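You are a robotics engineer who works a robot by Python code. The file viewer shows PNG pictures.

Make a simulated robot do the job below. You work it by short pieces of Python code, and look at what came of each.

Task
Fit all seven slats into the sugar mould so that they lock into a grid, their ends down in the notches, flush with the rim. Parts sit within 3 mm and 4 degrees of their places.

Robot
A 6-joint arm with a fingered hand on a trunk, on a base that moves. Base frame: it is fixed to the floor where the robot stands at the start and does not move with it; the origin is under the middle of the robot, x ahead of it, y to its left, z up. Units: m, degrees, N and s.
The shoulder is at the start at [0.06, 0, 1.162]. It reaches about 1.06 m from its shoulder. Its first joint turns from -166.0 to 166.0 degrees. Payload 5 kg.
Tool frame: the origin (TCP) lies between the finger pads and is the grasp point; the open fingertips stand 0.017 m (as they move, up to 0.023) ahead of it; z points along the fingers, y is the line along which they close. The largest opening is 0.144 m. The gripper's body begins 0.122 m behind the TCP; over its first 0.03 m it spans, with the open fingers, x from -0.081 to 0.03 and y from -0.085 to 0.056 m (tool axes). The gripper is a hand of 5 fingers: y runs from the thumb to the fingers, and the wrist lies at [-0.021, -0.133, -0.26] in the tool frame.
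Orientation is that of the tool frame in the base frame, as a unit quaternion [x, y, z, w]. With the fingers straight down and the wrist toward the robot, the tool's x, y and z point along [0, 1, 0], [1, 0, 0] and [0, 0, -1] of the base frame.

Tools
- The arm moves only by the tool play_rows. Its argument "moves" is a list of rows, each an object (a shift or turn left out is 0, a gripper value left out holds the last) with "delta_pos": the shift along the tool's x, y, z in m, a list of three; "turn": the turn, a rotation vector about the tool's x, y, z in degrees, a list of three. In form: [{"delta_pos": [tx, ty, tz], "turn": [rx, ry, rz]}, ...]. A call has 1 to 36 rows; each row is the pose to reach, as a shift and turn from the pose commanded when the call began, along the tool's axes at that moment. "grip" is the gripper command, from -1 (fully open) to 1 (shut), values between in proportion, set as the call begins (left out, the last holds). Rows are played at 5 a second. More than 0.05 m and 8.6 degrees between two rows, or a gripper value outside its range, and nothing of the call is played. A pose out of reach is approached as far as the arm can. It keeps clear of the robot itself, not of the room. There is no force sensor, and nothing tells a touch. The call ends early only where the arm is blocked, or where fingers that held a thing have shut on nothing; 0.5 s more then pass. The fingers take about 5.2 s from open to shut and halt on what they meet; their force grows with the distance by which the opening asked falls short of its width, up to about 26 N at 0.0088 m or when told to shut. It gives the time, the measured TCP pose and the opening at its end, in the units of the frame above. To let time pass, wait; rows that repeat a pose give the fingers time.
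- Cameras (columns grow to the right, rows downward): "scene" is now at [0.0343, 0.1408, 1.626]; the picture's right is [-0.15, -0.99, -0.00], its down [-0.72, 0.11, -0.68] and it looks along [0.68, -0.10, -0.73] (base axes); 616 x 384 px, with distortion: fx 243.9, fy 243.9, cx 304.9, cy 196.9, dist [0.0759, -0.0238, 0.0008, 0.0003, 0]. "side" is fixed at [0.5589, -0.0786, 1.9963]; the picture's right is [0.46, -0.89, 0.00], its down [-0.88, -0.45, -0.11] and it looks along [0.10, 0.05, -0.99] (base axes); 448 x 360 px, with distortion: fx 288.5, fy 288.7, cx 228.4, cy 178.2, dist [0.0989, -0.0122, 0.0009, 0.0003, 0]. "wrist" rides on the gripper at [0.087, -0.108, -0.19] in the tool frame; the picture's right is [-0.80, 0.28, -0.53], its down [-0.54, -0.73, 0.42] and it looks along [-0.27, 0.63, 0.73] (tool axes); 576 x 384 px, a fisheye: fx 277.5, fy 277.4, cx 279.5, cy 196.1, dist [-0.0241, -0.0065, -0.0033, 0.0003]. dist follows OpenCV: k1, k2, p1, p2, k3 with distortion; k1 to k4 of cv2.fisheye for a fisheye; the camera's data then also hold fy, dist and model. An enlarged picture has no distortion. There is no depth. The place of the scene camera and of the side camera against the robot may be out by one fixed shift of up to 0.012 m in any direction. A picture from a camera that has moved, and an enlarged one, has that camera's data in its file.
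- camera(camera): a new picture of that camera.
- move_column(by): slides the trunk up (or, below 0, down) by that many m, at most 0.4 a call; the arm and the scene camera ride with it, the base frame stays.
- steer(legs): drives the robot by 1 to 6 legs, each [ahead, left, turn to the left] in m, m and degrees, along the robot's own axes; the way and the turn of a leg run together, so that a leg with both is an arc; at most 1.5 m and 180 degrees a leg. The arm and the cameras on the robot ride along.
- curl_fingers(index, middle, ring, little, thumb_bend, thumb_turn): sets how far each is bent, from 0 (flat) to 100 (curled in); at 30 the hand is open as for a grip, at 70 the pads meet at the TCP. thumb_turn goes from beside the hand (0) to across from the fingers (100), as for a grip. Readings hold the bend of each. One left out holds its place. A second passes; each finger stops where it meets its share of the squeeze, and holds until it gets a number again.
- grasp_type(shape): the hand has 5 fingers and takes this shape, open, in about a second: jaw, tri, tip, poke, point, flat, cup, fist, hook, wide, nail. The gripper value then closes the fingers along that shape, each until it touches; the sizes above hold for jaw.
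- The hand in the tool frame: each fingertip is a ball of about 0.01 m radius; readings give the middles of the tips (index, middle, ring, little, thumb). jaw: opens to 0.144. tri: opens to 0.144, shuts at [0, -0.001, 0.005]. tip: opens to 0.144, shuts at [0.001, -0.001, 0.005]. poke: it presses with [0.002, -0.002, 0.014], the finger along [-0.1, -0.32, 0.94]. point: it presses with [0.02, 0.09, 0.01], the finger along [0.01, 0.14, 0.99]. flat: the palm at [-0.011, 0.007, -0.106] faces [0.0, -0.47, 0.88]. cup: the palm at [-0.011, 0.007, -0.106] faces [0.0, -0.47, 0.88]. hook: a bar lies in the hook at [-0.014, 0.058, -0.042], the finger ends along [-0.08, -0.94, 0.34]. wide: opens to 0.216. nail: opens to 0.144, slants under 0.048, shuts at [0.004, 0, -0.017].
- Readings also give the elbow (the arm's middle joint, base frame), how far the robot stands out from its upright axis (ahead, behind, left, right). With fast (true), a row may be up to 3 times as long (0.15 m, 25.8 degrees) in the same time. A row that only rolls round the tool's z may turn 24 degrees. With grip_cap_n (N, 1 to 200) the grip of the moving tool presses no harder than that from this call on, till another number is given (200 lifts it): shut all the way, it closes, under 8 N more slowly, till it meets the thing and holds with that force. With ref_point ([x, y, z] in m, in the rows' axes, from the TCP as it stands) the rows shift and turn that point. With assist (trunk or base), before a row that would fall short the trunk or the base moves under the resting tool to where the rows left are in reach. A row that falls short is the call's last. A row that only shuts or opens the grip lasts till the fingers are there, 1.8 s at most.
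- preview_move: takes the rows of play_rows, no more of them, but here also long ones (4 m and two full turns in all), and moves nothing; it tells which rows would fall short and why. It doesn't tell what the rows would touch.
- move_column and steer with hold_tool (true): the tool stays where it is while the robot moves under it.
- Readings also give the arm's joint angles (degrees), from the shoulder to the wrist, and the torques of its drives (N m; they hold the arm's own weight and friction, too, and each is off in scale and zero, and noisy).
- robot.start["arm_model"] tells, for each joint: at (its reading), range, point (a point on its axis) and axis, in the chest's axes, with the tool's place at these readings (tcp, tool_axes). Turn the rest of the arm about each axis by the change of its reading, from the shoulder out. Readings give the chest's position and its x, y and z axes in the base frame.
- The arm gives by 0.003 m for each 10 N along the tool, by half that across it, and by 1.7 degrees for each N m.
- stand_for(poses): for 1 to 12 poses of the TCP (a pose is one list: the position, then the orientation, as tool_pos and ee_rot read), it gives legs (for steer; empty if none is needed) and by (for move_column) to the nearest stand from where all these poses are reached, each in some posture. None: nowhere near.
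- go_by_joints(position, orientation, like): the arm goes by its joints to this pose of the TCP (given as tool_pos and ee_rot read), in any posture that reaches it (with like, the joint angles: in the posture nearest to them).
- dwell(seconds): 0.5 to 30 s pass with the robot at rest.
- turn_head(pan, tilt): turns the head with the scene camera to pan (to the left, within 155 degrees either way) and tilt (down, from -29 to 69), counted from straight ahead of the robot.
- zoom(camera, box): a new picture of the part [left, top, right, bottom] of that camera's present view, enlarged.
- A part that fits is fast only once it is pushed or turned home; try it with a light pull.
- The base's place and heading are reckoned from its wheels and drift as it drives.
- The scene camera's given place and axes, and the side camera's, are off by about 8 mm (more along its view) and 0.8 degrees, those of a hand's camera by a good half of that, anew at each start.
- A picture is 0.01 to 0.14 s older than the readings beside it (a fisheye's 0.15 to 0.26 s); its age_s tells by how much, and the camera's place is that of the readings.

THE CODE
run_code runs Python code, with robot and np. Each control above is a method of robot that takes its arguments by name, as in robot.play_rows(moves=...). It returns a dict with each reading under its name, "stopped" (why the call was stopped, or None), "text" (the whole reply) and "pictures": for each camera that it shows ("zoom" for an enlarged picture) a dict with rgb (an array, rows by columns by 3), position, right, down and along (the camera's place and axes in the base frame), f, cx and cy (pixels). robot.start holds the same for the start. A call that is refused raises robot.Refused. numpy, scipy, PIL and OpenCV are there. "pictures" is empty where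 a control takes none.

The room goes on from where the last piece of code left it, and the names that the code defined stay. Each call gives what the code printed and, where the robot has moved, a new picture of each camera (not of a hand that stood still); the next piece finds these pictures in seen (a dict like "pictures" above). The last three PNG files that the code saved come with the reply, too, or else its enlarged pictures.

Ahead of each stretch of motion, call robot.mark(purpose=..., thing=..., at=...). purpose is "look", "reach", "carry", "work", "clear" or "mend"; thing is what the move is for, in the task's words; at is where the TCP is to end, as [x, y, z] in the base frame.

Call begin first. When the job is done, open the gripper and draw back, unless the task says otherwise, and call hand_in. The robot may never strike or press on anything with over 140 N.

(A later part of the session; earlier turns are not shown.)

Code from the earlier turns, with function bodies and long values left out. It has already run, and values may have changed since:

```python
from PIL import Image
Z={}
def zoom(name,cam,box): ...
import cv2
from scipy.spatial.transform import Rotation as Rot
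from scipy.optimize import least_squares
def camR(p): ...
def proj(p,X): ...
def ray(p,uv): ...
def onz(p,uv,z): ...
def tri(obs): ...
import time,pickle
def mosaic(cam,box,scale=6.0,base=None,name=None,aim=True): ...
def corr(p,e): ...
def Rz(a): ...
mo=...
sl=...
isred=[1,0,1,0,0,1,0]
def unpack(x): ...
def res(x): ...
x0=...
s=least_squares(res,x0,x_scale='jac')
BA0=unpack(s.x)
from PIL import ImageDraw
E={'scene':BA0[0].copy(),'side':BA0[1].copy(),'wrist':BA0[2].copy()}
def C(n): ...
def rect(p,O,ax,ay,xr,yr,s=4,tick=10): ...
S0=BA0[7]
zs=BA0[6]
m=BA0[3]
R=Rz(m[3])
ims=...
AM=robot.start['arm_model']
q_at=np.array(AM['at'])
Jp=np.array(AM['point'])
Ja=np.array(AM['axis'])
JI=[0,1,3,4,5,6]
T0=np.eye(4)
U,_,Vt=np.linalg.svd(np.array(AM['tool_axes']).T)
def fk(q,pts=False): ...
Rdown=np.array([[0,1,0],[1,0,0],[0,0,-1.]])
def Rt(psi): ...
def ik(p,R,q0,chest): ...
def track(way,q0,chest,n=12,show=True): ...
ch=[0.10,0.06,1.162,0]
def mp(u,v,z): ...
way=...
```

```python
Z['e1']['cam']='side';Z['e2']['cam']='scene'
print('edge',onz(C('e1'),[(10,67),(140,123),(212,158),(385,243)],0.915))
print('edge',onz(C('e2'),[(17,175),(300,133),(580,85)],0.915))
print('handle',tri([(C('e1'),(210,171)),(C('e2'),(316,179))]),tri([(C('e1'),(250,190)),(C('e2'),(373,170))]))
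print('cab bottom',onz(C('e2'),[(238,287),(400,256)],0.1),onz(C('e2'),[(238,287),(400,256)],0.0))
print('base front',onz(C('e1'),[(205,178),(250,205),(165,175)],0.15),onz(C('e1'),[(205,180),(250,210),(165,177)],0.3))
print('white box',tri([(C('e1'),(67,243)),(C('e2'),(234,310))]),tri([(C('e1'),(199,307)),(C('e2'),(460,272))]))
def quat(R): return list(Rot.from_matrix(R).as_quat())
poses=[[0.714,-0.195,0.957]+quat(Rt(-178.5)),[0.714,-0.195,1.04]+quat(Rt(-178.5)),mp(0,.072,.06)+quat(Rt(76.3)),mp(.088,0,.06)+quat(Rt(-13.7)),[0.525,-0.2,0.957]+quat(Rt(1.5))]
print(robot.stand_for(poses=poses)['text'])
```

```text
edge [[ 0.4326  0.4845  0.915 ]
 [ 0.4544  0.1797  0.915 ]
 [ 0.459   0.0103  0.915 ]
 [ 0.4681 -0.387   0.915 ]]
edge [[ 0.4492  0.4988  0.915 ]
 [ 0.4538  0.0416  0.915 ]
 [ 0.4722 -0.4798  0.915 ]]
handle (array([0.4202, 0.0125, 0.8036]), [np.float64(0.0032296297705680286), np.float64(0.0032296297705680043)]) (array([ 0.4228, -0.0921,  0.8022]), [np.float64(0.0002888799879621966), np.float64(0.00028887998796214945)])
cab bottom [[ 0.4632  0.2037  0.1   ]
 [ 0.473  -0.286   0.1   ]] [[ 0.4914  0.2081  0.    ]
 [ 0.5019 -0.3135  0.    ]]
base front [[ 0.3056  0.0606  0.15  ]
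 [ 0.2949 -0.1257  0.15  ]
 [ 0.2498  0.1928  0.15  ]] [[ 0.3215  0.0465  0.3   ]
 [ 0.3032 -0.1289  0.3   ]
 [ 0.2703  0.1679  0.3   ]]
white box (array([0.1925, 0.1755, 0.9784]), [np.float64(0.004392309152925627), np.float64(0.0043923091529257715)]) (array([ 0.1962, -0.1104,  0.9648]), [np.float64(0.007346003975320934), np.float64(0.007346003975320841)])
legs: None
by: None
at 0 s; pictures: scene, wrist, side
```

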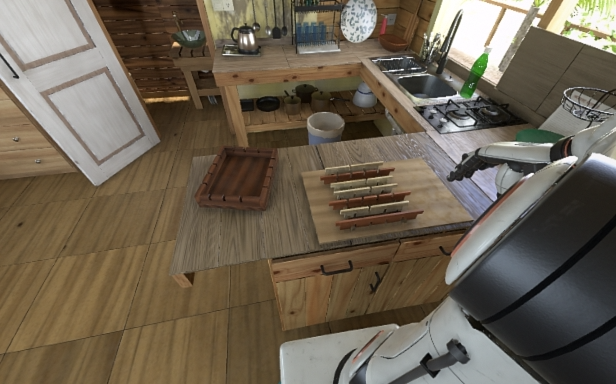

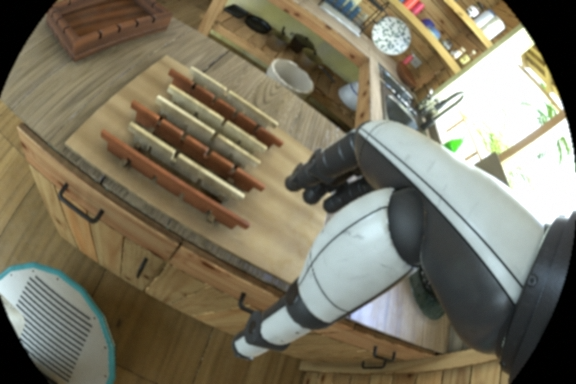

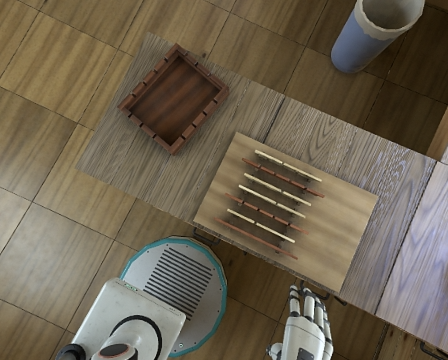

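```python
def sf(ws):
    r=robot.stand_for(poses=[[float(a) for a in list(w[:3])+quat(Rt(w[3]))] for w in ws]); return r.get('legs'),r.get('by')
for w in [[0.714,-0.195,0.957,-178.5],[0.714,-0.195,1.04,-178.5],[0.667,-0.195,0.957,-178.5],mp(0,.072,.06)+[76.3],mp(0,.072,.06)+[-103.7],mp(.088,0,.06)+[-13.7],[0.525,-0.2,0.957,1.5],mp(-.088,0,0)+[166.3],mp(-.088,0,0.06)+[166.3],[0.809,-0.192,0.957,1.5]]:
    t0=time.time();print(np.round(w,3),sf([w]),round(time.time()-t0,1))
```

```text
[   0.714   -0.195    0.957 -178.5  ] ([[0.075, -0.075, 0.0]], 0.0) 0.7
[   0.714   -0.195    1.04  -178.5  ] ([[0.075, -0.15, 0.0]], 0.0) 0.6
[   0.667   -0.195    0.957 -178.5  ] ([[0.075, -0.075, 0.0]], 0.0) 0.6
[ 0.854  0.354  1.038 76.3  ] ([[0.225, 0.45, 0.0]], 0.0) 0.8
[   0.854    0.354    1.038 -103.7  ] ([[0.225, 0.45, 0.0]], 0.0) 0.4
[  0.922   0.263   1.038 -13.7  ] ([[0.15, 0.375, 0.0]], 0.0) 0.5
[ 0.525 -0.2    0.957  1.5  ] ([], 0.0) 0.2
[  0.751   0.305   0.978 166.3  ] ([[0.225, 0.45, 0.0]], 0.0) 0.6
[  0.751   0.305   1.038 166.3  ] ([[0.225, 0.45, 0.0]], 0.0) 0.5
[ 0.809 -0.192  0.957  1.5  ] ([[0.075, 0.0, 0.0]], 0.0) 0.5
at 0 s; pictures: scene, wrist, side
```

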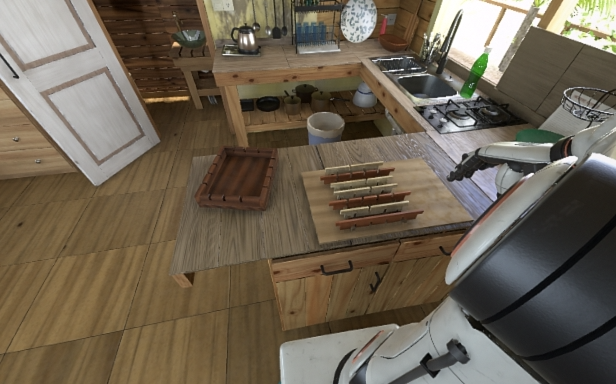

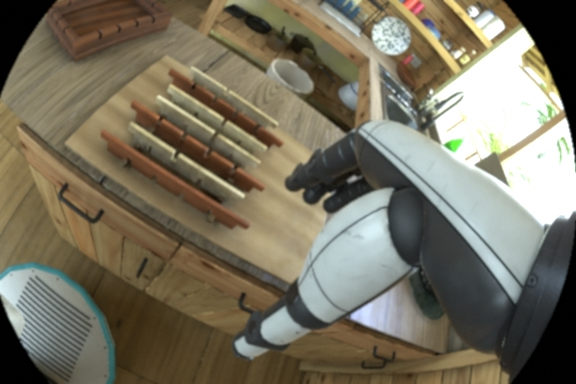

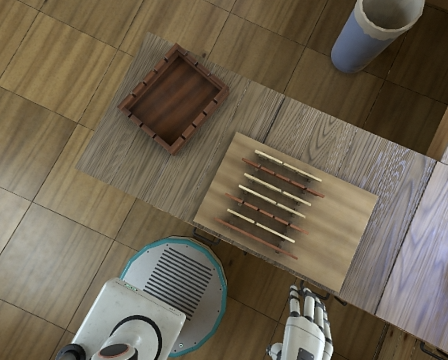

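```python
CMD={'p':np.array(robot.start['tool_pos']),'R':Rot.from_quat(robot.start['ee_rot']).as_matrix()}
def rows_for(poses,p0=None,R0=None):
    p0=CMD['p'] if p0 is None else p0; R0=CMD['R'] if R0 is None else R0
    return [{'delta_pos':[float(a) for a in R0.T@(np.array(p)-p0)],'turn':[float(a) for a in np.degrees(Rot.from_matrix(R0.T@R).as_rotvec())]} for p,R in poses]
def prev(way,off,n=3):
    ps=[]
    for a,b in zip(way[:-1],way[1:]):
        for t in np.linspace(0,1,n+1)[1:]:
            w=np.array(a)*(1-t)+np.array(b)*t
            ps.append((w[:3]-np.array(off),Rt(w[3])))
    r=robot.preview_move(moves=rows_for(ps)); print(len(ps),r['text'])
off=np.array([0.10,0.06,0])
st=list(CMD['p']+off)+[0]
prev([st,[0.62,-0.198,0.957,1.5],[0.62,-0.198,1.05,1.5],mp(0,.072,.06)+[76.3],mp(0,.072,0)+[76.3],[0.809,-0.192,0.957,1.5],mp(.088,0,0.06)+[-13.7],mp(.088,0,0)+[-13.7],[0.525,-0.2,1.04,1.5],[0.525,-0.2,0.957,1.5]],off)
prev([st,mp(.088,0,0.06)+[-13.7],[0.714,-0.195,1.04,-178.5],[0.714,-0.195,0.957,-178.5],[0.667,-0.195,0.957,-178.5],[0.667,-0.195,1.04,-178.5]],off,n=6)
```

```text
27 every row is in reach
fingertips at the last pose, as now bent (base frame): [[0.505, -0.249, 0.952], [0.507, -0.274, 0.951], [0.509, -0.297, 0.957], [0.506, -0.319, 0.983], [0.342, -0.262, 0.954]]
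30 every row is in reach
fingertips at the last pose, as now bent (base frame): [[0.486, -0.266, 1.035], [0.484, -0.241, 1.034], [0.483, -0.218, 1.04], [0.485, -0.196, 1.066], [0.65, -0.253, 1.037]]
at 0 s; pictures: scene, wrist, side
```

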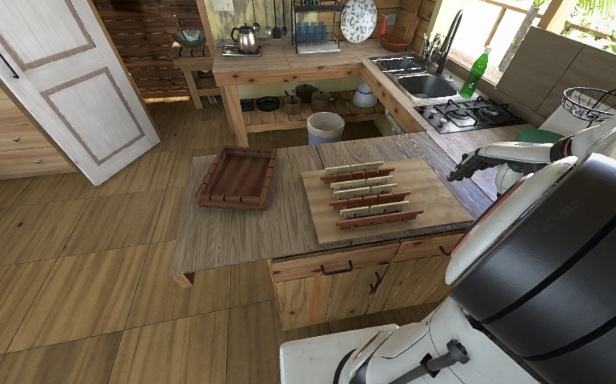

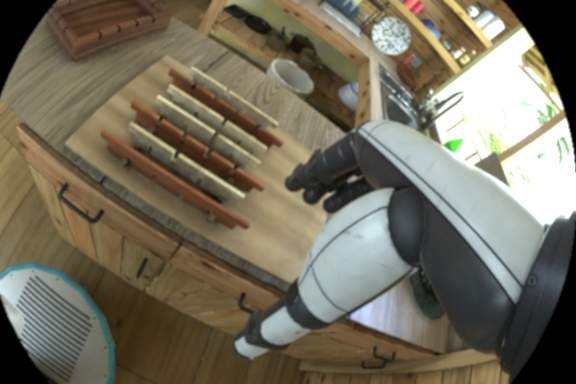

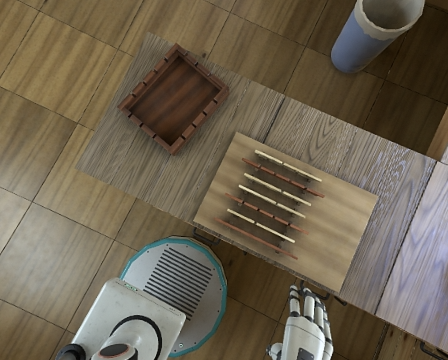

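```python
lib = r'''
import numpy as np, cv2
from scipy.spatial.transform import Rotation as Rot
from scipy.ndimage import gaussian_filter1d
def pose6(v):
    T=np.eye(4); T[:3,:3]=Rot.from_euler('ZYX',[v[3],v[4],v[5]],degrees=True).as_matrix(); T[:3,3]=v[:3]; return T
def to6(T):
    return np.r_[T[:3,3],Rot.from_matrix(T[:3,:3]).as_euler('ZYX',degrees=True)]
def app(T,X): return X@T[:3,:3].T+T[:3,3]
DN=['L','W','wt','wh','bh','nw','nd','ch','pu','v0','v1','v2','Lr','Ll','tl','th','H','t','sw','sd']
D0=np.array([318,256,17.2,42.5,17,8.6,16.5,1.2,58.4,72,19.5,-43,318,256,17.6,16.5,42,8,8.6,21.2])*1e-3
def dims(P): return dict(zip(DN,P['D']))
def notchline(x0,x1,xs,z,dz,w,c):
    s=1 if x1>x0 else -1; sg=np.sign(dz); o=[(x0,z)]
    for x in sorted(xs,reverse=s<0):
        o+=[(x-s*(w/2+c),z),(x-s*w/2,z+sg*c),(x-s*w/2,z+dz),(x+s*w/2,z+dz),(x+s*w/2,z+sg*c),(x+s*(w/2+c),z)]
    return o+[(x1,z)]
def segs(x0,x1,xs,w):
    b=[x0]+[a for x in sorted(xs) for a in (x-w/2,x+w/2)]+[x1]; return list(zip(b[::2],b[1::2]))
def geom(kind,d):
    us=[-1.5*d['pu'],-.5*d['pu'],.5*d['pu'],1.5*d['pu']]; vs=[d['v0'],d['v1'],d['v2']]; c=d['ch']; Ed=[]; B=[]
    if kind=='mould':
        L,W,wt,wh,bh=d['L']/2,d['W']/2,d['wt'],d['wh'],d['bh']
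        for s in (1,-1):
            for (a,b,xs,sw) in ((L,W,us,False),(W,L,vs,True)):
                f=(lambda x,y,z:(y,x,z)) if sw else (lambda x,y,z:(x,y,z))
                o=notchline(-a,a,xs,0,-d['nd'],d['nw'],c); i=notchline(-a+wt,a-wt,xs,0,-d['nd'],d['nw'],c)
                for pl,y in ((o,s*b),(i,s*(b-wt))):
                    for p,q in zip(pl[:-1],pl[1:]): Ed.append((f(p[0],y,p[1]),f(q[0],y,q[1])))
                for p in o[1:-1]: Ed.append((f(p[0],s*b,p[1]),f(p[0],s*(b-wt),p[1])))
                Ed.append((f(-a+wt,s*(b-wt),-wh),f(a-wt,s*(b-wt),-wh)))
                Ed.append((f(-a,s*b,-wh-bh),f(a,s*b,-wh-bh)))
                B.append((f(-a,s*b,-wh-.005),f(a,s*(b-wt),-d['nd'])))
                for x0,x1 in segs(-a,a,xs,d['nw']): B.append((f(x0,s*b,-wh),f(x1,s*(b-wt),-c)))
                for x0,x1 in segs(-a,a,xs,d['nw']+2*c): B.append((f(x0,s*b,-wh),f(x1,s*(b-wt),0)))
            for s2 in (1,-1): Ed.append(((s*L,s2*W,0),(s*L,s2*W,-wh-bh)))
        B.append(((-L,-W,-wh-bh),(L,W,-wh)))
    else:
        L=(d['Ll'] if kind=='light' else d['Lr'])/2; Lb=L-d['tl']; H=d['H']; t=d['t']/2; th=d['th']
        up,dn={'light':([vs[1]],[vs[0],vs[2]]),'redup':(us,[]),'reddn':([],us)}[kind]
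        pl=notchline(-L,L,up,0,-d['sd'],d['sw'],c)+[(L,-th),(Lb,-th),(Lb,-H+c)]+notchline(Lb-c,-Lb+c,dn,-H,d['sd'],d['sw'],c)+[(-Lb,-H+c),(-Lb,-th),(-L,-th)]
        for p,q in zip(pl,pl[1:]+pl[:1]):
            for y in (t,-t): Ed.append(((p[0],y,p[1]),(q[0],y,q[1])))
            Ed.append(((p[0],t,p[1]),(p[0],-t,p[1])))
        for x0,x1 in segs(-L,L,up,d['sw']): B.append(((x0,-t,-th),(x1,t,-c if up else 0)))
        for x0,x1 in segs(-L,L,up,d['sw']+2*c): B.append(((x0,-t,-th),(x1,t,0)))
        for x0,x1 in segs(-Lb,Lb,up,d['sw']): B.append(((x0,-t,-H+d['sd']),(x1,t,-c)))
        for x0,x1 in segs(-Lb,Lb,dn,d['sw']): B.append(((x0,-t,-H+c),(x1,t,-d['sd'])))
        for x0,x1 in segs(-Lb+c,Lb-c,dn,d['sw']+2*c): B.append(((x0,-t,-H),(x1,t,-d['sd'])))
        for x0,x1 in segs(-Lb,Lb,up+dn,d['sw']): B.append(((x0,-t,-H+c),(x1,t,-c)))
    B=np.array(B); return np.array(Ed),np.stack([B.min(1),B.max(1)],1)
_gc={}
def geomc(kind,P):
    k=(kind,P['D'].tobytes())
    if k not in _gc:
        if len(_gc)>400: _gc.clear()
        _gc[k]=geom(kind,dims(P))
    return _gc[k]
def occluded(X,cpos,T,B,eps=1e-4):
    Ti=np.linalg.inv(T); Xl=app(Ti,X); c=app(Ti,cpos[None])[0]; d=c-Xl; d[np.abs(d)<1e-12]=1e-12
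    lo=(B[None,:,0]+eps-Xl[:,None])/d[:,None]; hi=(B[None,:,1]-eps-Xl[:,None])/d[:,None]
    t0=np.minimum(lo,hi).max(2); t1=np.maximum(lo,hi).min(2)
    return ((t0<t1)&(t1>0)&(t0<1)).any(1)
def orth(R):
    U,S,Vt=np.linalg.svd(np.array(R,float)); return U@Vt
def camof(v,P):
    p=v['pic']
    if '_Rv' not in p: p['_Rv']=orth([p['right'],p['down'],p['along']])@p['baseR'].T
    e=P['c_'+p['cam']].copy()
    if v.get('noise'): e[:6]+=P[v['noise']]
    B=p['baseR']; R=Rot.from_rotvec(np.radians(e[:3])).as_matrix().T@B; c=p['position']+B.T@e[3:6]
    if v.get('frame'):
        g=P[v['frame']]; T=pose6([g[0],g[1],0,g[2],0,0]); R=R@T[:3,:3].T; c=T[:3,:3]@c+T[:3,3]
    return R,c,e[6:],p
def cproj(cam,X):
    R,c,k,p=cam; Y=(np.atleast_2d(X)-c)@R.T
    if p['cam']=='wrist':
        r=np.hypot(Y[:,0],Y[:,1])+1e-12; th=np.arctan2(r,Y[:,2]); s=th*(1+k[0]+k[3]*th**2)/r
        a=Y[:,0]*s+k[1]; b=Y[:,1]*s+k[2]; th=np.hypot(a,b)+1e-12
        Y=np.c_[a*np.sin(th)/th,b*np.sin(th)/th,np.cos(th)]
    else:
        a=Y[:,0]/Y[:,2]; b=Y[:,1]/Y[:,2]; s=1+k[0]+k[3]*(a*a+b*b); Y=np.c_[a*s+k[1],b*s+k[2],np.ones(len(a))]
    Y=Y@p['_Rv'].T; z=np.maximum(Y[:,2],1e-3)
    return np.c_[p['f']*Y[:,0]/z+p['cx'],p['f']*Y[:,1]/z+p['cy']]
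def objT(o,P):
    T=pose6(P[o['pose']])
    if 'parent' in o: T=(pose6(P[o['parent']]) if isinstance(o['parent'],str) else o['parent'])@T
    return T
def samples(v,P,step,margin=0):
    cam=camof(v,P); h,w=v['pic']['rgb'].shape[:2]; out=[]
    G=[(objT(o,P),)+geomc(o['kind'],P) for o in v['objs']]
    for oi,(T,Ed,B) in enumerate(G):
        A=app(T,Ed[:,0]); Bb=app(T,Ed[:,1]); ln=np.minimum(np.linalg.norm(cproj(cam,A)-cproj(cam,Bb),axis=1),4000)
        ei=[];tt=[]
        for i,l in enumerate(ln):
            if l<2*margin+0.5: continue
            n=max(1,int(round((l-2*margin)/step))); ei+=[i]*n; tt+=list((margin+(np.arange(n)+.5)/n*(l-2*margin))/l)
        ei=np.array(ei,int);tt=np.array(tt); X=A[ei]+(Bb[ei]-A[ei])*tt[:,None]; uv=cproj(cam,X)
        ok=(uv[:,0]>0)&(uv[:,1]>0)&(uv[:,0]<w-1)&(uv[:,1]<h-1); ei,tt,X,uv=ei[ok],tt[ok],X[ok],uv[ok]
        ok=np.ones(len(X),bool)
        for T2,_,B2 in G: ok&=~occluded(X,cam[1],T2,B2)
        ei,tt,X,uv=ei[ok],tt[ok],X[ok],uv[ok]
        dd=Bb[ei]-A[ei]; tg=cproj(cam,X+dd/np.linalg.norm(dd,axis=1)[:,None]*1e-4)-uv; tg/=np.linalg.norm(tg,axis=1)[:,None]+1e-12
        out.append(dict(oi=oi,ei=ei,tt=tt,uv=uv,tg=tg))
    return out
def measure(v,P,rng,step=6,thr=2.0):
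    from scipy.spatial import cKDTree
    p=v['pic']; sig=v.get('sig',1.0); img=p['rgb'].astype(np.float32); h,w=img.shape[:2]
    al=samples(v,P,1.5); auv=np.vstack([s['uv'] for s in al]); aid=np.concatenate([s['oi']*10000+s['ei'] for s in al]); tree=cKDTree(auv)
    bad=cv2.dilate((p['rgb'].max(2)==0).astype(np.uint8),np.ones((15,15)))>0
    if v.get('mask') is not None: bad=bad|v['mask']
    M=[]
    for s in samples(v,P,step,margin=3*sig):
        if v['objs'][s['oi']].get('skip') or len(s['uv'])==0: continue
        uv,tg=s['uv'],s['tg']; n=np.c_[-tg[:,1],tg[:,0]]
        keep=np.array([np.all(aid[l]==s['oi']*10000+e) for l,e in zip(tree.query_ball_point(uv,2.8*sig),s['ei'])])
        keep&=~bad[uv[:,1].astype(int),uv[:,0].astype(int)]&(uv[:,0]>rng+4)&(uv[:,1]>rng+4)&(uv[:,0]<w-rng-4)&(uv[:,1]<h-rng-4)
        off=np.arange(-rng-4*sig,rng+4*sig+.01,0.5); prof=0
        for a in np.linspace(-2,2,5)*sig:
            g=(uv[:,None]+off[None,:,None]*n[:,None]+a*tg[:,None]).astype(np.float32)
            prof=prof+cv2.remap(img,g[...,0],g[...,1],cv2.INTER_LINEAR,borderMode=cv2.BORDER_REPLICATE)/5
        gr=np.linalg.norm(gaussian_filter1d(prof,2*sig*0.8,axis=1,order=1),axis=2)*2*sig
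        pk=np.zeros_like(gr,bool); pk[:,1:-1]=(gr[:,1:-1]>=gr[:,:-2])&(gr[:,1:-1]>gr[:,2:]); pk&=(np.abs(off)<=rng)[None]
        sc=gr*pk*np.exp(-0.5*(off/(rng*0.7))**2)[None]; j=np.clip(sc.argmax(1),1,len(off)-2); ii=np.arange(len(j))
        a,b,c=gr[ii,j-1],gr[ii,j],gr[ii,j+1]; d=off[j]+0.5*np.clip(0.5*(a-c)/(a-2*b+c-1e-9),-1,1)
        keep&=(sc.max(1)>0)&(b>thr)
        cnt=np.bincount(s['ei'][keep],minlength=s['ei'].max()+1)[s['ei']]
        wgt=np.minimum(b/8,1)/np.sqrt(1+cnt/8)/(0.7*sig)*v.get('w',1)
        M.append(dict(oi=s['oi'],ei=s['ei'][keep],tt=s['tt'][keep],n=n[keep],uv=(uv+d[:,None]*n)[keep],w=wgt[keep]))
    v['M']=M
def vres(v,P):
    cam=camof(v,P); r=[]
    for m in v['M']:
        o=v['objs'][m['oi']]; Ed=geomc(o['kind'],P)[0]; X=Ed[m['ei'],0]*(1-m['tt'][:,None])+Ed[m['ei'],1]*m['tt'][:,None]
        r.append(((cproj(cam,app(objT(o,P),X))-m['uv'])*m['n']).sum(1))
    return np.concatenate(r) if r else np.zeros(0)
def vdeps(v):
    s={'D','c_'+v['pic']['cam'],v.get('noise'),v.get('frame')}
    for o in v['objs']:
        s.add(o['pose'])
        if isinstance(o.get('parent'),str): s.add(o['parent'])
    return s
def fit(views,P,free,rngs=(6,4,2.5,2),verbose=True):
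    """free: name -> (mean, sigma); sigma 0 = fixed"""
    idx=[(k,i) for k,(mu,sg) in free.items() for i in range(len(sg)) if sg[i]>0]
    mu=np.array([free[k][0][i] for k,i in idx],float); sg=np.array([free[k][1][i] for k,i in idx],float)
    for rng in rngs:
        if rng:
            for v in views: measure(v,P,rng*v.get('sig',1.0))
        for it in range(4):
            x=np.array([P[k][i] for k,i in idx]); A=np.eye(len(idx)); b=-(x-mu)/sg
            for v in views:
                r=vres(v,P)
                if len(r)==0: continue
                w=np.concatenate([m['w'] for m in v['M']]); dep=vdeps(v)
                if it==0:
                    J=np.zeros((len(r),len(idx)))
                    for j,(k,i) in enumerate(idx):
                        if k in dep:
                            old=P[k][i]; P[k][i]=old+sg[j]*1e-3; J[:,j]=(vres(v,P)-r)*1e3; P[k][i]=old
                    v['_J']=J
                J=v['_J']; c=max(0.6,(rng or 2)/4)*v.get('sig',1.0); W=w*w/(1+(r/c)**2)
                A+=J.T@(J*W[:,None]); b-=J.T@(W*r)
            dx=np.linalg.solve(A,b)*sg
            for j,(k,i) in enumerate(idx): P[k][i]+=dx[j]
    sd=np.sqrt(np.diag(np.linalg.inv(A)))*sg; SD={k:np.zeros(len(P[k])) for k in free}
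    for j,(k,i) in enumerate(idx): SD[k][i]=sd[j]
    for v in views: v.pop('_J',None)
    if verbose: print('  '.join('%s:%d/%.2f'%(v['name'],len(vres(v,P)),np.median(np.abs(vres(v,P)))*1.48) for v in views))
    return SD
def overlay(v,P,s=2,crop=None,step=3):
    im=v['pic']['rgb'].copy()
    if v.get('mask') is not None: im[v['mask']]=(im[v['mask']]*[0.75,0.75,1]).astype(np.uint8)
    im=cv2.resize(im,None,fx=s,fy=s,interpolation=cv2.INTER_CUBIC)
    for q in samples(v,P,step):
        col=(0,255,0) if v['objs'][q['oi']]['kind']=='mould' else (0,90,255)
        for u in q['uv']:
            x,y=((u+.5)*s-.5); cv2.circle(im,(int(x*16),int(y*16)),8,col,-1,cv2.LINE_AA,4)
    if crop is not None: im=im[max(0,int(crop[1]*s)):int(crop[3]*s),max(0,int(crop[0]*s)):int(crop[2]*s)]
    return im
'''
open('lib.py','w').write(lib); exec(lib)
KIND=['reddn','light','redup','light','light','redup','light']
P={'D':D0.copy()}
for c in E: P['c_'+c]=np.r_[E[c],0,0,0,0]
P['m0']=np.r_[m[0],m[1],m[2]-0.001,m[3],0,0]
for i in range(7): P['s%d'%i]=np.r_[S0[i,:2],zs,S0[i,2]-(180 if i in(3,4) else 0),0,0]
def board(ids): return [dict(kind=KIND[i],pose='s%d'%i) for i in ids]
V={}
for n,sig in (('A_sc_m',1),('A_si_m',1),('A_w_m',1.6)): V[n]=dict(name=n,pic=Z[n],objs=[dict(kind='mould',pose='m0')],sig=sig)
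for n,sig in (('A_sc_s',1),('A_si_s',1),('A_w_s',1.4)): V[n]=dict(name=n,pic=Z[n],objs=board(range(7)),sig=sig)
FR={'D':(D0,np.array([5,5,1,2,2,.5,1,.3,2,2,2,2,5,5,1,1,2,1,.5,1])*1e-3),
 'c_scene':(np.zeros(10),[.5,.5,.5,.008,.008,.01,.01,.005,.005,.01]),'c_side':(np.zeros(10),[.5,.5,.5,.008,.008,.01,.01,.005,.005,.01]),'c_wrist':(np.zeros(10),[.3,.3,.3,.003,.003,.004,.01,.005,.005,.005]),
 'm0':(P['m0'].copy(),[.02,.02,.02,3,0.02,0.02])}
for i in range(7): FR['s%d'%i]=(P['s%d'%i].copy(),[.02,.02,.02,3,.02,2])
SD=fit(list(V.values()),P,FR,rngs=(6,5,4,3,2))
for k in FR: print(k,P[k],SD[k] if k[0]!='s' else '')
print({k:round(v*1e3,2) for k,v in dims(P).items()})
for n in ('A_si_m','A_w_s','A_sc_m'): Image.fromarray(overlay(V[n],P)).save('o_'+n+'.png')
```

```text
A_sc_m:598/0.42  A_si_m:638/0.23  A_w_m:581/0.78  A_sc_s:1231/0.21  A_si_s:1123/0.22  A_w_s:1588/0.38
D [ 0.3187  0.2565  0.0176  0.0418  0.0185  0.0086  0.0167  0.0011  0.0584  0.072   0.0194 -0.043   0.3173  0.2553  0.0176  0.0168  0.0426  0.0078  0.0089
  0.022 ] [0.0018 0.0014 0.0001 0.0003 0.0004 0.0001 0.0002 0.0002 0.0003 0.0004 0.0001 0.0003 0.0018 0.0014 0.0001 0.0002 0.0003 0.0001 0.0001 0.0002]
c_scene [-0.0083  0.1108  0.079   0.0029 -0.0036 -0.0039  0.0022  0.0011  0.0001 -0.0047] [0.1908 0.1642 0.1624 0.0033 0.0027 0.0051 0.0041 0.0016 0.0034 0.0034]
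c_side [ 0.1551 -0.1597  0.0106  0.0057 -0.0016  0.0047  0.0093  0.0007 -0.0032  0.0045] [0.1179 0.1136 0.2202 0.0037 0.0039 0.007  0.0066 0.0029 0.0031 0.0046]
c_wrist [ 0.3172  0.0265  0.1005 -0.0011 -0.0005 -0.0006  0.0011  0.001  -0.0005 -0.0003] [0.16   0.1642 0.165  0.0025 0.0025 0.0032 0.0031 0.0027 0.0024 0.001 ]
m0 [  0.8364   0.2833   0.971  -13.5375   0.0014  -0.0007] [0.0043 0.0041 0.0036 0.2238 0.0199 0.0193]
s0 [ 0.5238 -0.2016  0.9625 91.64    0.001   0.0758] 
s1 [ 0.5704 -0.2003  0.9627 91.6428 -0.0003 -0.4135] 
s2 [ 0.6172 -0.1989  0.9625 91.6463 -0.0005  0.0853] 
s3 [  0.6639  -0.1976   0.9625 -88.3275   0.0032   0.0384] 
s4 [  0.7106  -0.1965   0.9626 -88.3547  -0.0013   3.2978] 
s5 [ 0.7572 -0.1948  0.9627 91.6415  0.002  -0.1422] 
s6 [ 0.8038 -0.1939  0.9628 91.6131  0.0008 -4.6743] 
{'L': np.float64(318.75), 'W': np.float64(256.47), 'wt': np.float64(17.55), 'wh': np.float64(41.79), 'bh': np.float64(18.51), 'nw': np.float64(8.61), 'nd': np.float64(16.71), 'ch': np.float64(1.09), 'pu': np.float64(58.36), 'v0': np.float64(72.04), 'v1': np.float64(19.44), 'v2': np.float64(-42.95), 'Lr': np.float64(317.27), 'Ll': np.float64(255.35), 'tl': np.float64(17.58), 'th': np.float64(16.8), 'H': np.float64(42.55), 't': np.float64(7.79), 'sw': np.float64(8.91), 'sd': np.float64(21.98)}
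at 0 s; pictures: o_A_si_m.png, o_A_w_s.png, o_A_sc_m.png
```

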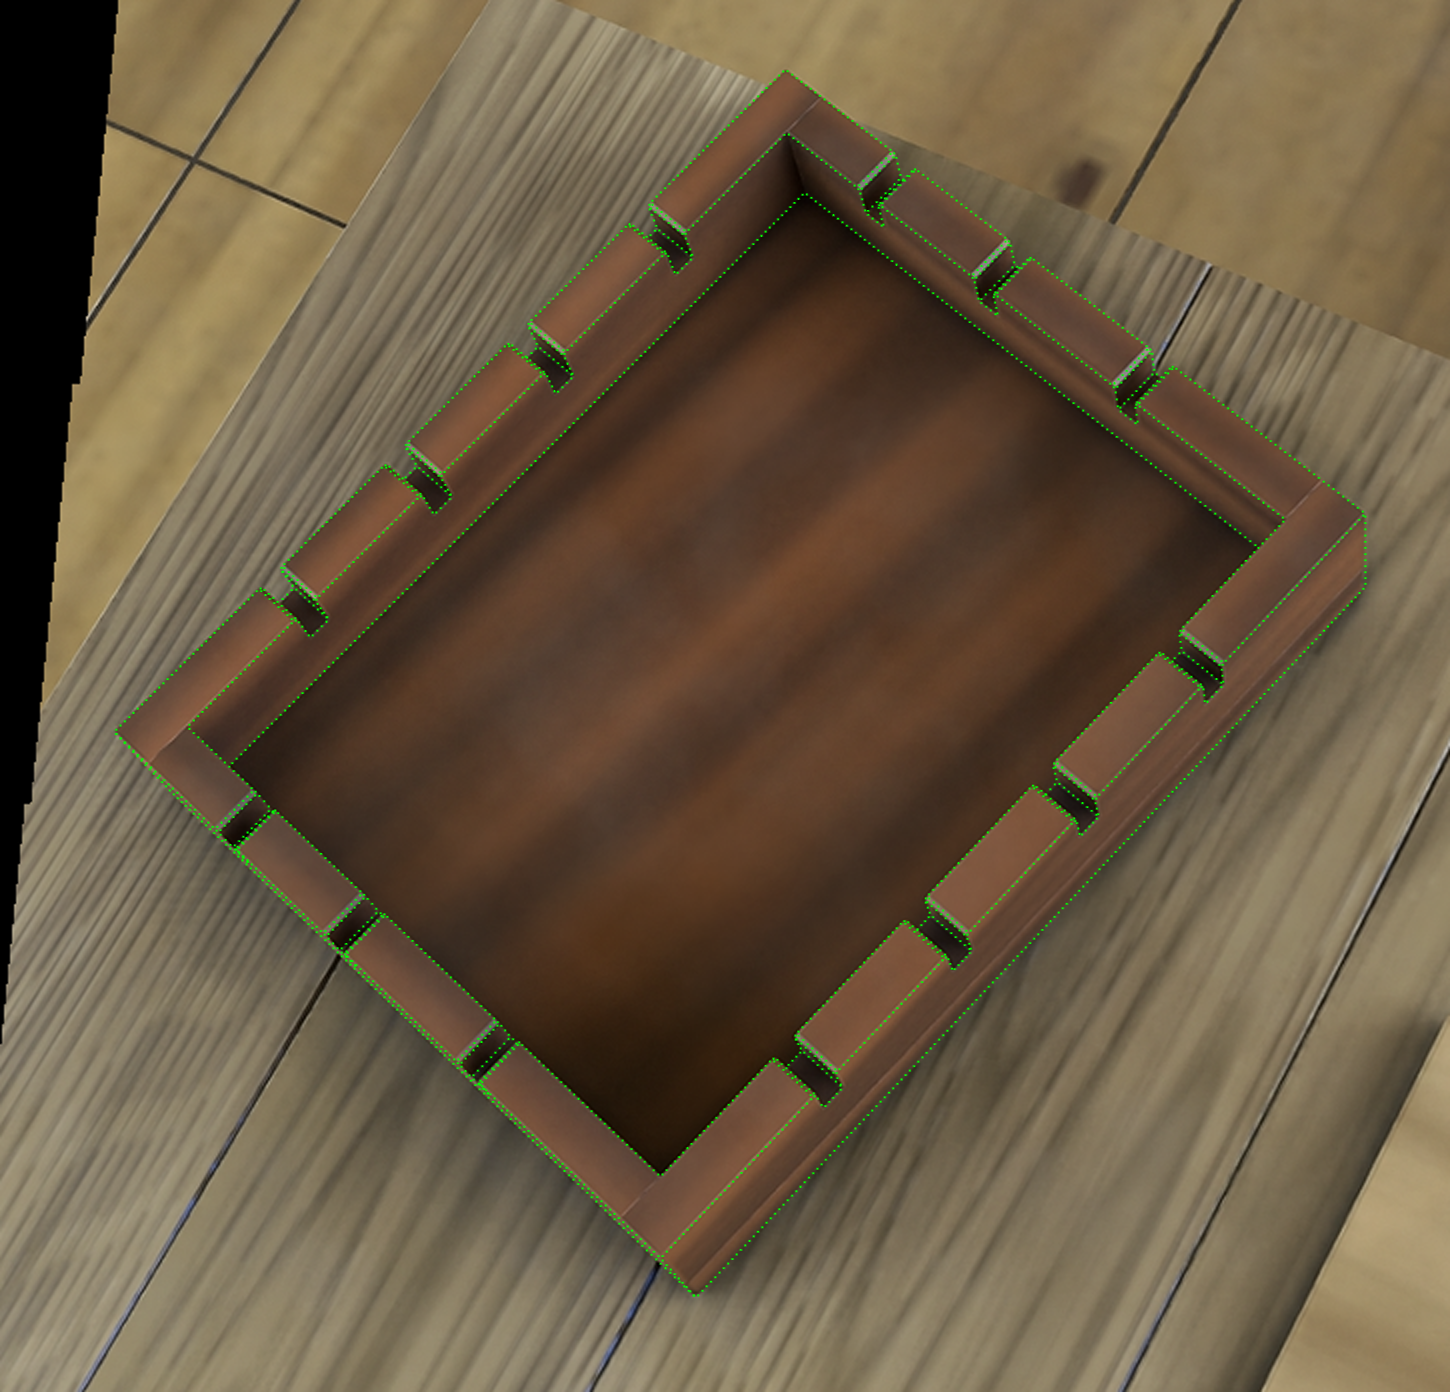

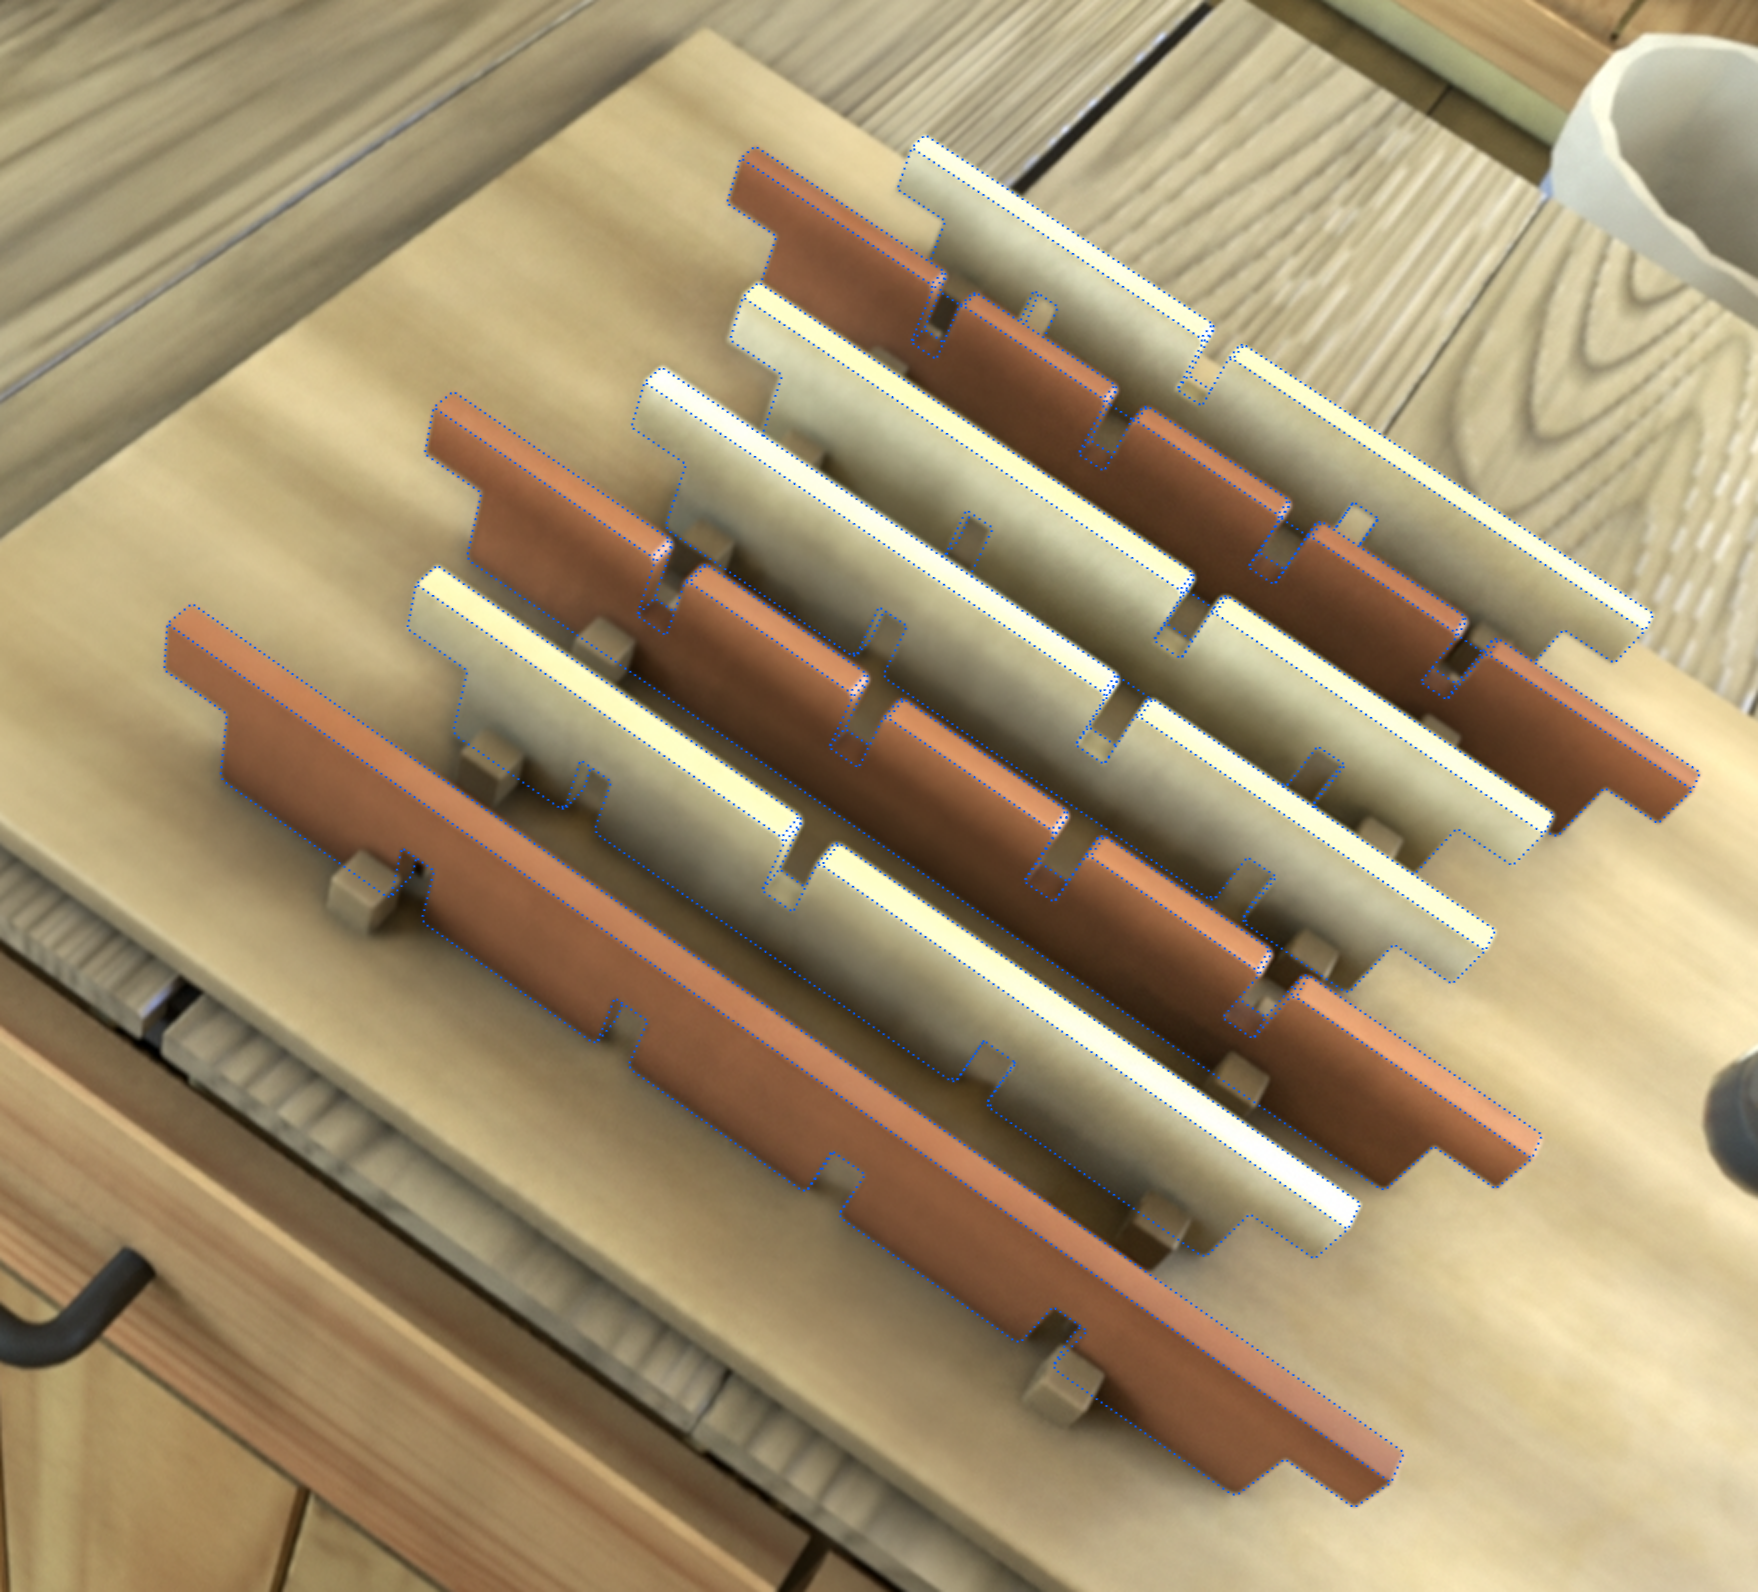

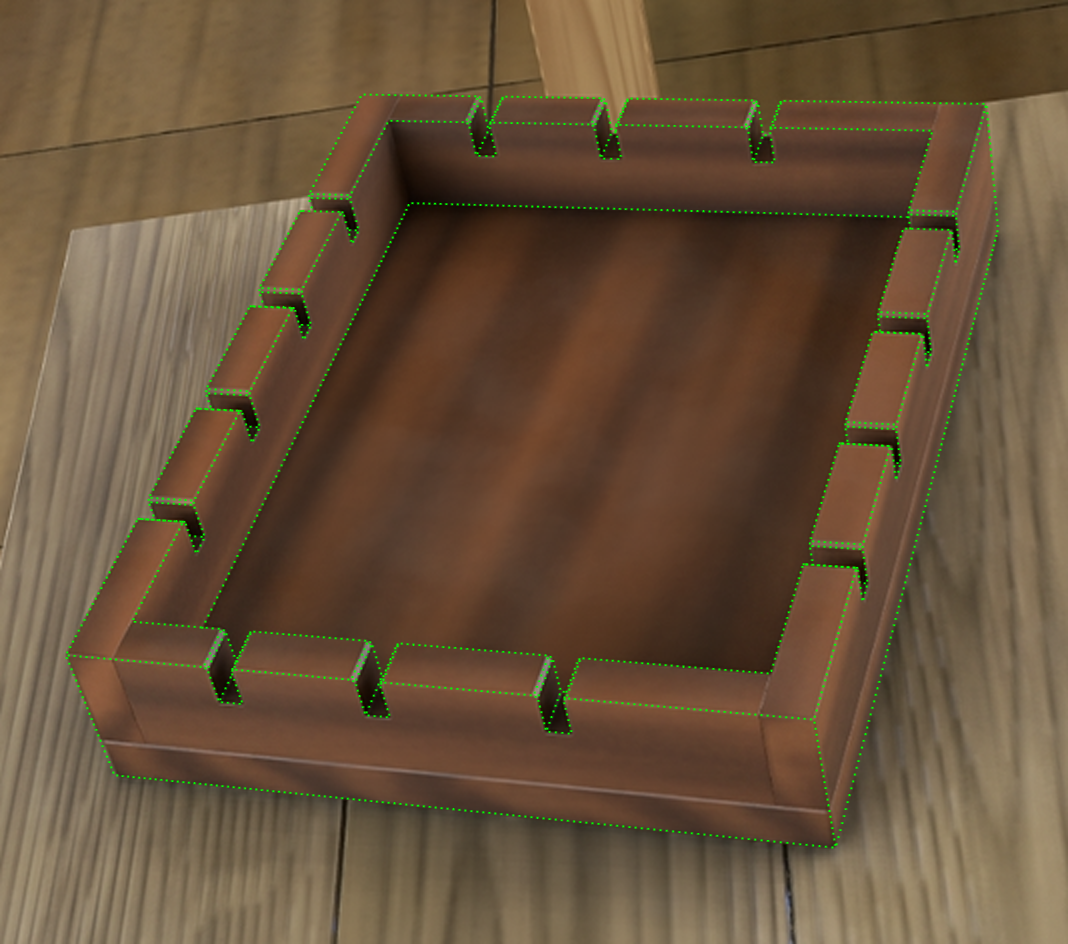

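```python
LOG=[]
def show(r):
    LOG.append({k:v for k,v in r.items() if k!='pictures'})
    R=Rot.from_quat(r['ee_rot']).as_matrix()
    print('t',r['time_s'],'stopped',r['stopped'],'pos',r['tool_pos'],'ypr',Rot.from_matrix(R@Rdown.T).as_euler('ZYX',degrees=True).round(2),'w',r['grip_width'])
    print('   tips',r['fingertips'],'bend',r['bend']); print('   q',r['joint angles'],'tq',r['joint torques'],'chest',r['chest position'])
robot.mark(purpose='reach',thing='first long slat with its slots up',at=[0.617,-0.199,0.956])
r=robot.steer(legs=[[0.097,0.06,0]]); print(r['text']); show(r)
r=robot.grasp_type(shape='tri'); show(r)
```

```text
time_s: 1.5
tool_pos: [0.4806, -0.2754, 1.1766]
ee_rot: [0.707, 0.707, -0.001, -0.001]
grip_width: 0.1437
shape: jaw
bend: [30.0, 30.0, 30.0, 30.0, 30.0, 97.0]
fingertips: [[0.0102, 0.0806, 0.0051], [-0.0166, 0.0824, 0.0058], [-0.0393, 0.0832, -0.0007], [-0.0609, 0.0801, -0.0253], [0.0008, -0.0831, 0.0032]]
joint angles: [61.8, -6.5, 0.0, 113.2, 18.4, 70.4, -96.8]
joint torques: [0.72, -16.98, 0.55, -17.25, 2.22, 0.37, -0.15]
elbow: [0.1566, 0.0606, 1.5171]
trunk travel left (down, up): [-0.571, 0.019]
robot x, y, heading: [0.0947, 0.06, -0.1]
stands out: [0.492, 0.319, 0.319, 0.423]
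chest position: [0.0956, 0.0583, 1.162]
chest axes: [[1.0, 0.001, -0.0003], [-0.001, 1.0, 0.0003], [0.0003, -0.0003, 1.0]]
head pan, tilt: [-8.7, 46.9]
t 1.5 stopped None pos [0.4806, -0.2754, 1.1766] ypr [0.   0.16 0.  ] w 0.1437
   tips [[0.0102, 0.0806, 0.0051], [-0.0166, 0.0824, 0.0058], [-0.0393, 0.0832, -0.0007], [-0.0609, 0.0801, -0.0253], [0.0008, -0.0831, 0.0032]] bend [30.0, 30.0, 30.0, 30.0, 30.0, 97.0]
   q [61.8, -6.5, 0.0, 113.2, 18.4, 70.4, -96.8] tq [0.72, -16.98, 0.55, -17.25, 2.22, 0.37, -0.15] chest [0.0956, 0.0583, 1.162]
t 2.4 stopped None pos [0.4804, -0.2755, 1.1768] ypr [0. 0. 0.] w 0.1423
   tips [[0.0127, 0.0808, 0.005], [-0.0128, 0.082, 0.0066], [-0.0356, -0.011, -0.0718], [-0.0523, -0.013, -0.0798], [0.0008, -0.0831, 0.0032]] bend [31.0, 30.0, 92.0, 93.0, 31.0, 97.0]
   q [61.8, -6.5, 0.0, 113.3, 18.4, 70.3, -96.8] tq [0.52, -16.95, 0.37, -17.48, 2.35, 0.31, -0.24] chest [0.0956, 0.0583, 1.162]
at 2 s; pictures: scene, wrist, side
```

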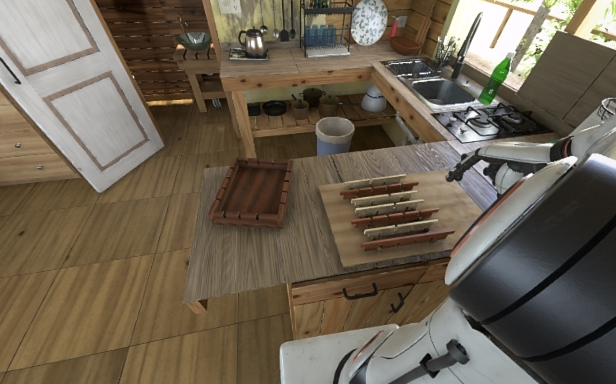

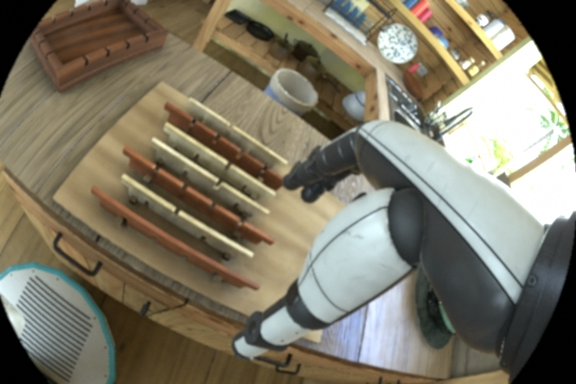

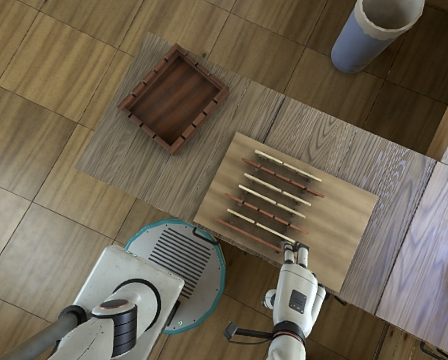

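```python
def Ttool(r):
    T=np.eye(4); T[:3,:3]=Rot.from_quat(r['ee_rot']).as_matrix(); T[:3,3]=r['tool_pos']; return T
def capsules(r):
    T=Ttool(r); ft=np.array(r['fingertips']); c=[]
    for i in (0,1):
        k=np.array([ft[i,0],0.035,-0.115]); mid=(ft[i]+k)/2+[0,0.018,0.005]
        c+=[(ft[i],mid,0.016),(mid,k,0.018)]
    c+=[(ft[4],(ft[4]+[0,-0.05,-0.12])/2+[0,-0.01,0],0.016),((ft[4]+[0,-0.05,-0.12])/2+[0,-0.01,0],[0,-0.05,-0.12],0.024),([-0.025,0.0,-0.12],[-0.022,-0.05,-0.17],0.058),([-0.022,-0.05,-0.17],[-0.021,-0.133,-0.26],0.055),([0.087,-0.108,-0.19],[0.03,-0.12,-0.22],0.03),([-0.05,0.01,-0.075],[-0.05,0.02,-0.1],0.035)]
    c=[(app(T,np.array([a,b],float)),rad) for a,b,rad in c]
    _,J=fk(np.array(r['joint angles']),True); J=J@np.array(r['chest axes'])+r['chest position']
    c+=[(J[[1,2]],0.075),(J[[2,3]],0.075),(J[[3,4]],0.062)]
    return c
def capmask(v,r):
    cam=camof(v,P); p=v['pic']; mk=np.zeros(p['rgb'].shape[:2],np.uint8)
    for (a,b),rad in capsules(r):
        for t in np.linspace(0,1,25):
            X=a+(b-a)*t; dep=(X-cam[1])@p['along']
            if dep<0.08: continue
            u=cproj(cam,X)[0]
            if np.abs(u).max()<1e4: cv2.circle(mk,(int(u[0]),int(u[1])),int(rad/dep*p['f']),1,-1)
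    return mk>0
def polymask(p,polys):
    nat=np.zeros((384*3,576*3),np.uint8)
    for pl in polys: cv2.fillPoly(nat,[(np.array(pl)*3).astype(np.int32)],1)
    h,w=p['rgb'].shape[:2]; gx,gy=np.meshgrid(np.arange(0,w,2),np.arange(0,h,2))
    uv=proj(p['base'],p['base']['position']+ray(p,np.c_[gx.ravel(),gy.ravel()]))*3
    mk=cv2.remap(nat,uv[:,0].reshape(gx.shape).astype(np.float32),uv[:,1].reshape(gx.shape).astype(np.float32),cv2.INTER_NEAREST,borderValue=1)
    return cv2.resize(mk,(w,h),interpolation=cv2.INTER_NEAREST)>0
def snap(name,cam,objs,scale=None,polys=None,focus=None,noise=None,pad=8):
    base=robot.camera(camera=cam)['pictures'][cam]; r=LOG[-1]
    X=np.vstack([app(objT(o,P),np.concatenate([geomc(o['kind'],P)[0][:,0],geomc(o['kind'],P)[0].mean(1)])) for o in (focus or objs)]); uv=proj(base,X)
    box=list(uv.min(0)-pad)+list(uv.max(0)+pad)
    if scale is None: scale=6 if cam!='wrist' else 3
    q=mosaic(cam,box,scale=scale,base=base); q['base']=base; Z[name]=q
    v=dict(name=name,pic=q,objs=objs,sig=1.0 if cam!='wrist' else 1.3,r=r)
    if cam!='side':
        nn=noise or 'n_'+name; v['noise']=nn
        if nn not in P: P[nn]=np.zeros(6); FR[nn]=(np.zeros(6),[.07]*3+[.0004]*3 if cam=='wrist' else [.04]*3+[.0004]*3)
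    v['mask']=capmask(v,r) if cam!='wrist' else polymask(q,polys or HANDPOLY)
    V[name]=v; return v
OPENPOLY=[[(278,185),(290,165),(320,143),(360,120),(400,118),(480,160),(576,205),(576,384),(500,384),(490,350),(440,325),(415,275),(330,335),(250,365),(228,350),(245,312),(285,290),(305,240),(335,205),(300,208)]]
MO=[dict(kind='mould',pose='m0')]
P['g0']=np.zeros(3); FR['g0']=(np.zeros(3),[.003,.003,.2])
for n in ('A_sc_m','A_sc_s','A_w_m','A_w_s'):
    V[n]['frame']='g0'; nn='n_A_'+V[n]['pic']['cam']; V[n]['noise']=nn; P[nn]=np.zeros(6); FR[nn]=(np.zeros(6),[.06]*3+[.0004]*3)
snap('B_w_s','wrist',board(range(7)),scale=4,polys=OPENPOLY,noise='n_Bw')
snap('B_w_m','wrist',MO,scale=4,polys=OPENPOLY,noise='n_Bw')
snap('B_sc_s','scene',board(range(7)),noise='n_Bs')
snap('B_sc_m','scene',MO,noise='n_Bs')
# first bring the new views in, each by its own pose
for nn,ns in (('n_Bw',['B_w_s','B_w_m']),('n_Bs',['B_sc_s','B_sc_m'])):
    fit([V[n] for n in ns],P,{nn:(np.zeros(6),[.3]*3+[.003]*3)},rngs=(10,8,6,4,3,2)); print(P[nn])
SD=fit(list(V.values()),P,FR,rngs=(0,0,2.5,2))
for k in FR: print(k,P[k],SD[k] if k in('m0','s2') else '')
Image.fromarray(overlay(V['B_w_s'],P,1)).save('o1.png');Image.fromarray(overlay(V['B_w_m'],P,1)).save('o2.png')
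zoom('h1','scene',[440,115,600,215]);
```

```text
B_w_s:1839/0.37  B_w_m:546/0.67
[ 0.0289 -0.2293  0.0057  0.0008  0.0015 -0.0004]
B_sc_s:1195/0.29  B_sc_m:657/0.45
[ 0.0155 -0.0307 -0.0058  0.0027  0.0018 -0.0012]
A_sc_m:599/0.44  A_si_m:640/0.27  A_w_m:582/0.79  A_sc_s:1237/0.21  A_si_s:1125/0.23  A_w_s:1584/0.43  B_w_s:1959/0.40  B_w_m:547/0.68  B_sc_s:1175/0.23  B_sc_m:659/0.46
D [ 0.3191  0.2566  0.0175  0.0419  0.0187  0.0086  0.0168  0.0011  0.0584  0.0721  0.0195 -0.0429  0.3175  0.2555  0.0176  0.0168  0.0428  0.0079  0.009
  0.0221] 
c_scene [-0.0052  0.1121  0.0968  0.0027 -0.0037 -0.0035 -0.0003 -0.     -0.0004 -0.0006] 
c_side [ 0.19   -0.1298  0.0688  0.0038 -0.0005  0.0052  0.0076 -0.0005 -0.0012  0.0063] 
c_wrist [ 0.3362 -0.0413  0.125  -0.0009 -0.0004 -0.0007  0.0003  0.0009 -0.0015 -0.0004] 
m0 [  0.8386   0.2843   0.9708 -13.5984   0.0002  -0.0022] [0.004  0.0039 0.0036 0.2211 0.0198 0.0189]
s0 [ 0.5249 -0.2009  0.9626 91.5775  0.001  -0.0606] 
s1 [ 0.5714 -0.1997  0.9628 91.5781  0.0002 -0.5636] 
s2 [ 0.6183 -0.1983  0.9626 91.5795 -0.0013 -0.1808] [0.0031 0.0027 0.0036 0.22   0.019  0.1877]
s3 [  0.6651  -0.1971   0.9626 -88.4036   0.0045   0.1662] 
s4 [  0.7119  -0.1958   0.9626 -88.4244  -0.0001   0.6267] 
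s5 [ 0.7586 -0.1944  0.9626 91.5715  0.0043 -0.4188] 
s6 [ 0.8053 -0.1932  0.9627 91.5753 -0.0006 -0.5533] 
g0 [ 0.0018  0.0019 -0.0711] 
n_A_scene [-0.0053 -0.0234 -0.0306 -0.0001 -0.0002  0.0001] 
n_A_wrist [ 0.0046  0.0759 -0.0237  0.      0.0001 -0.0001] 
n_Bw [ 0.0121 -0.1055  0.0391 -0.0001 -0.0001  0.0001] 
n_Bs [ 0.0023  0.0111  0.0142  0.0002  0.0002 -0.0001] 
h1 {'position': array([0.1307, 0.2   , 1.626 ]), 'right': array([-0.15  , -0.9887, -0.0003]), 'down': array([-0.7214,  0.1097, -0.6837]), 'along': array([ 0.676 , -0.1023, -0.7297]), 'f': 963.0, 'cx': -501.8, 'cy': 315.2, 'age_s': 0.026, 'rgb': (385, 616, 3)}
at 2 s; pictures: o1.png, o2.png, h1.png
```

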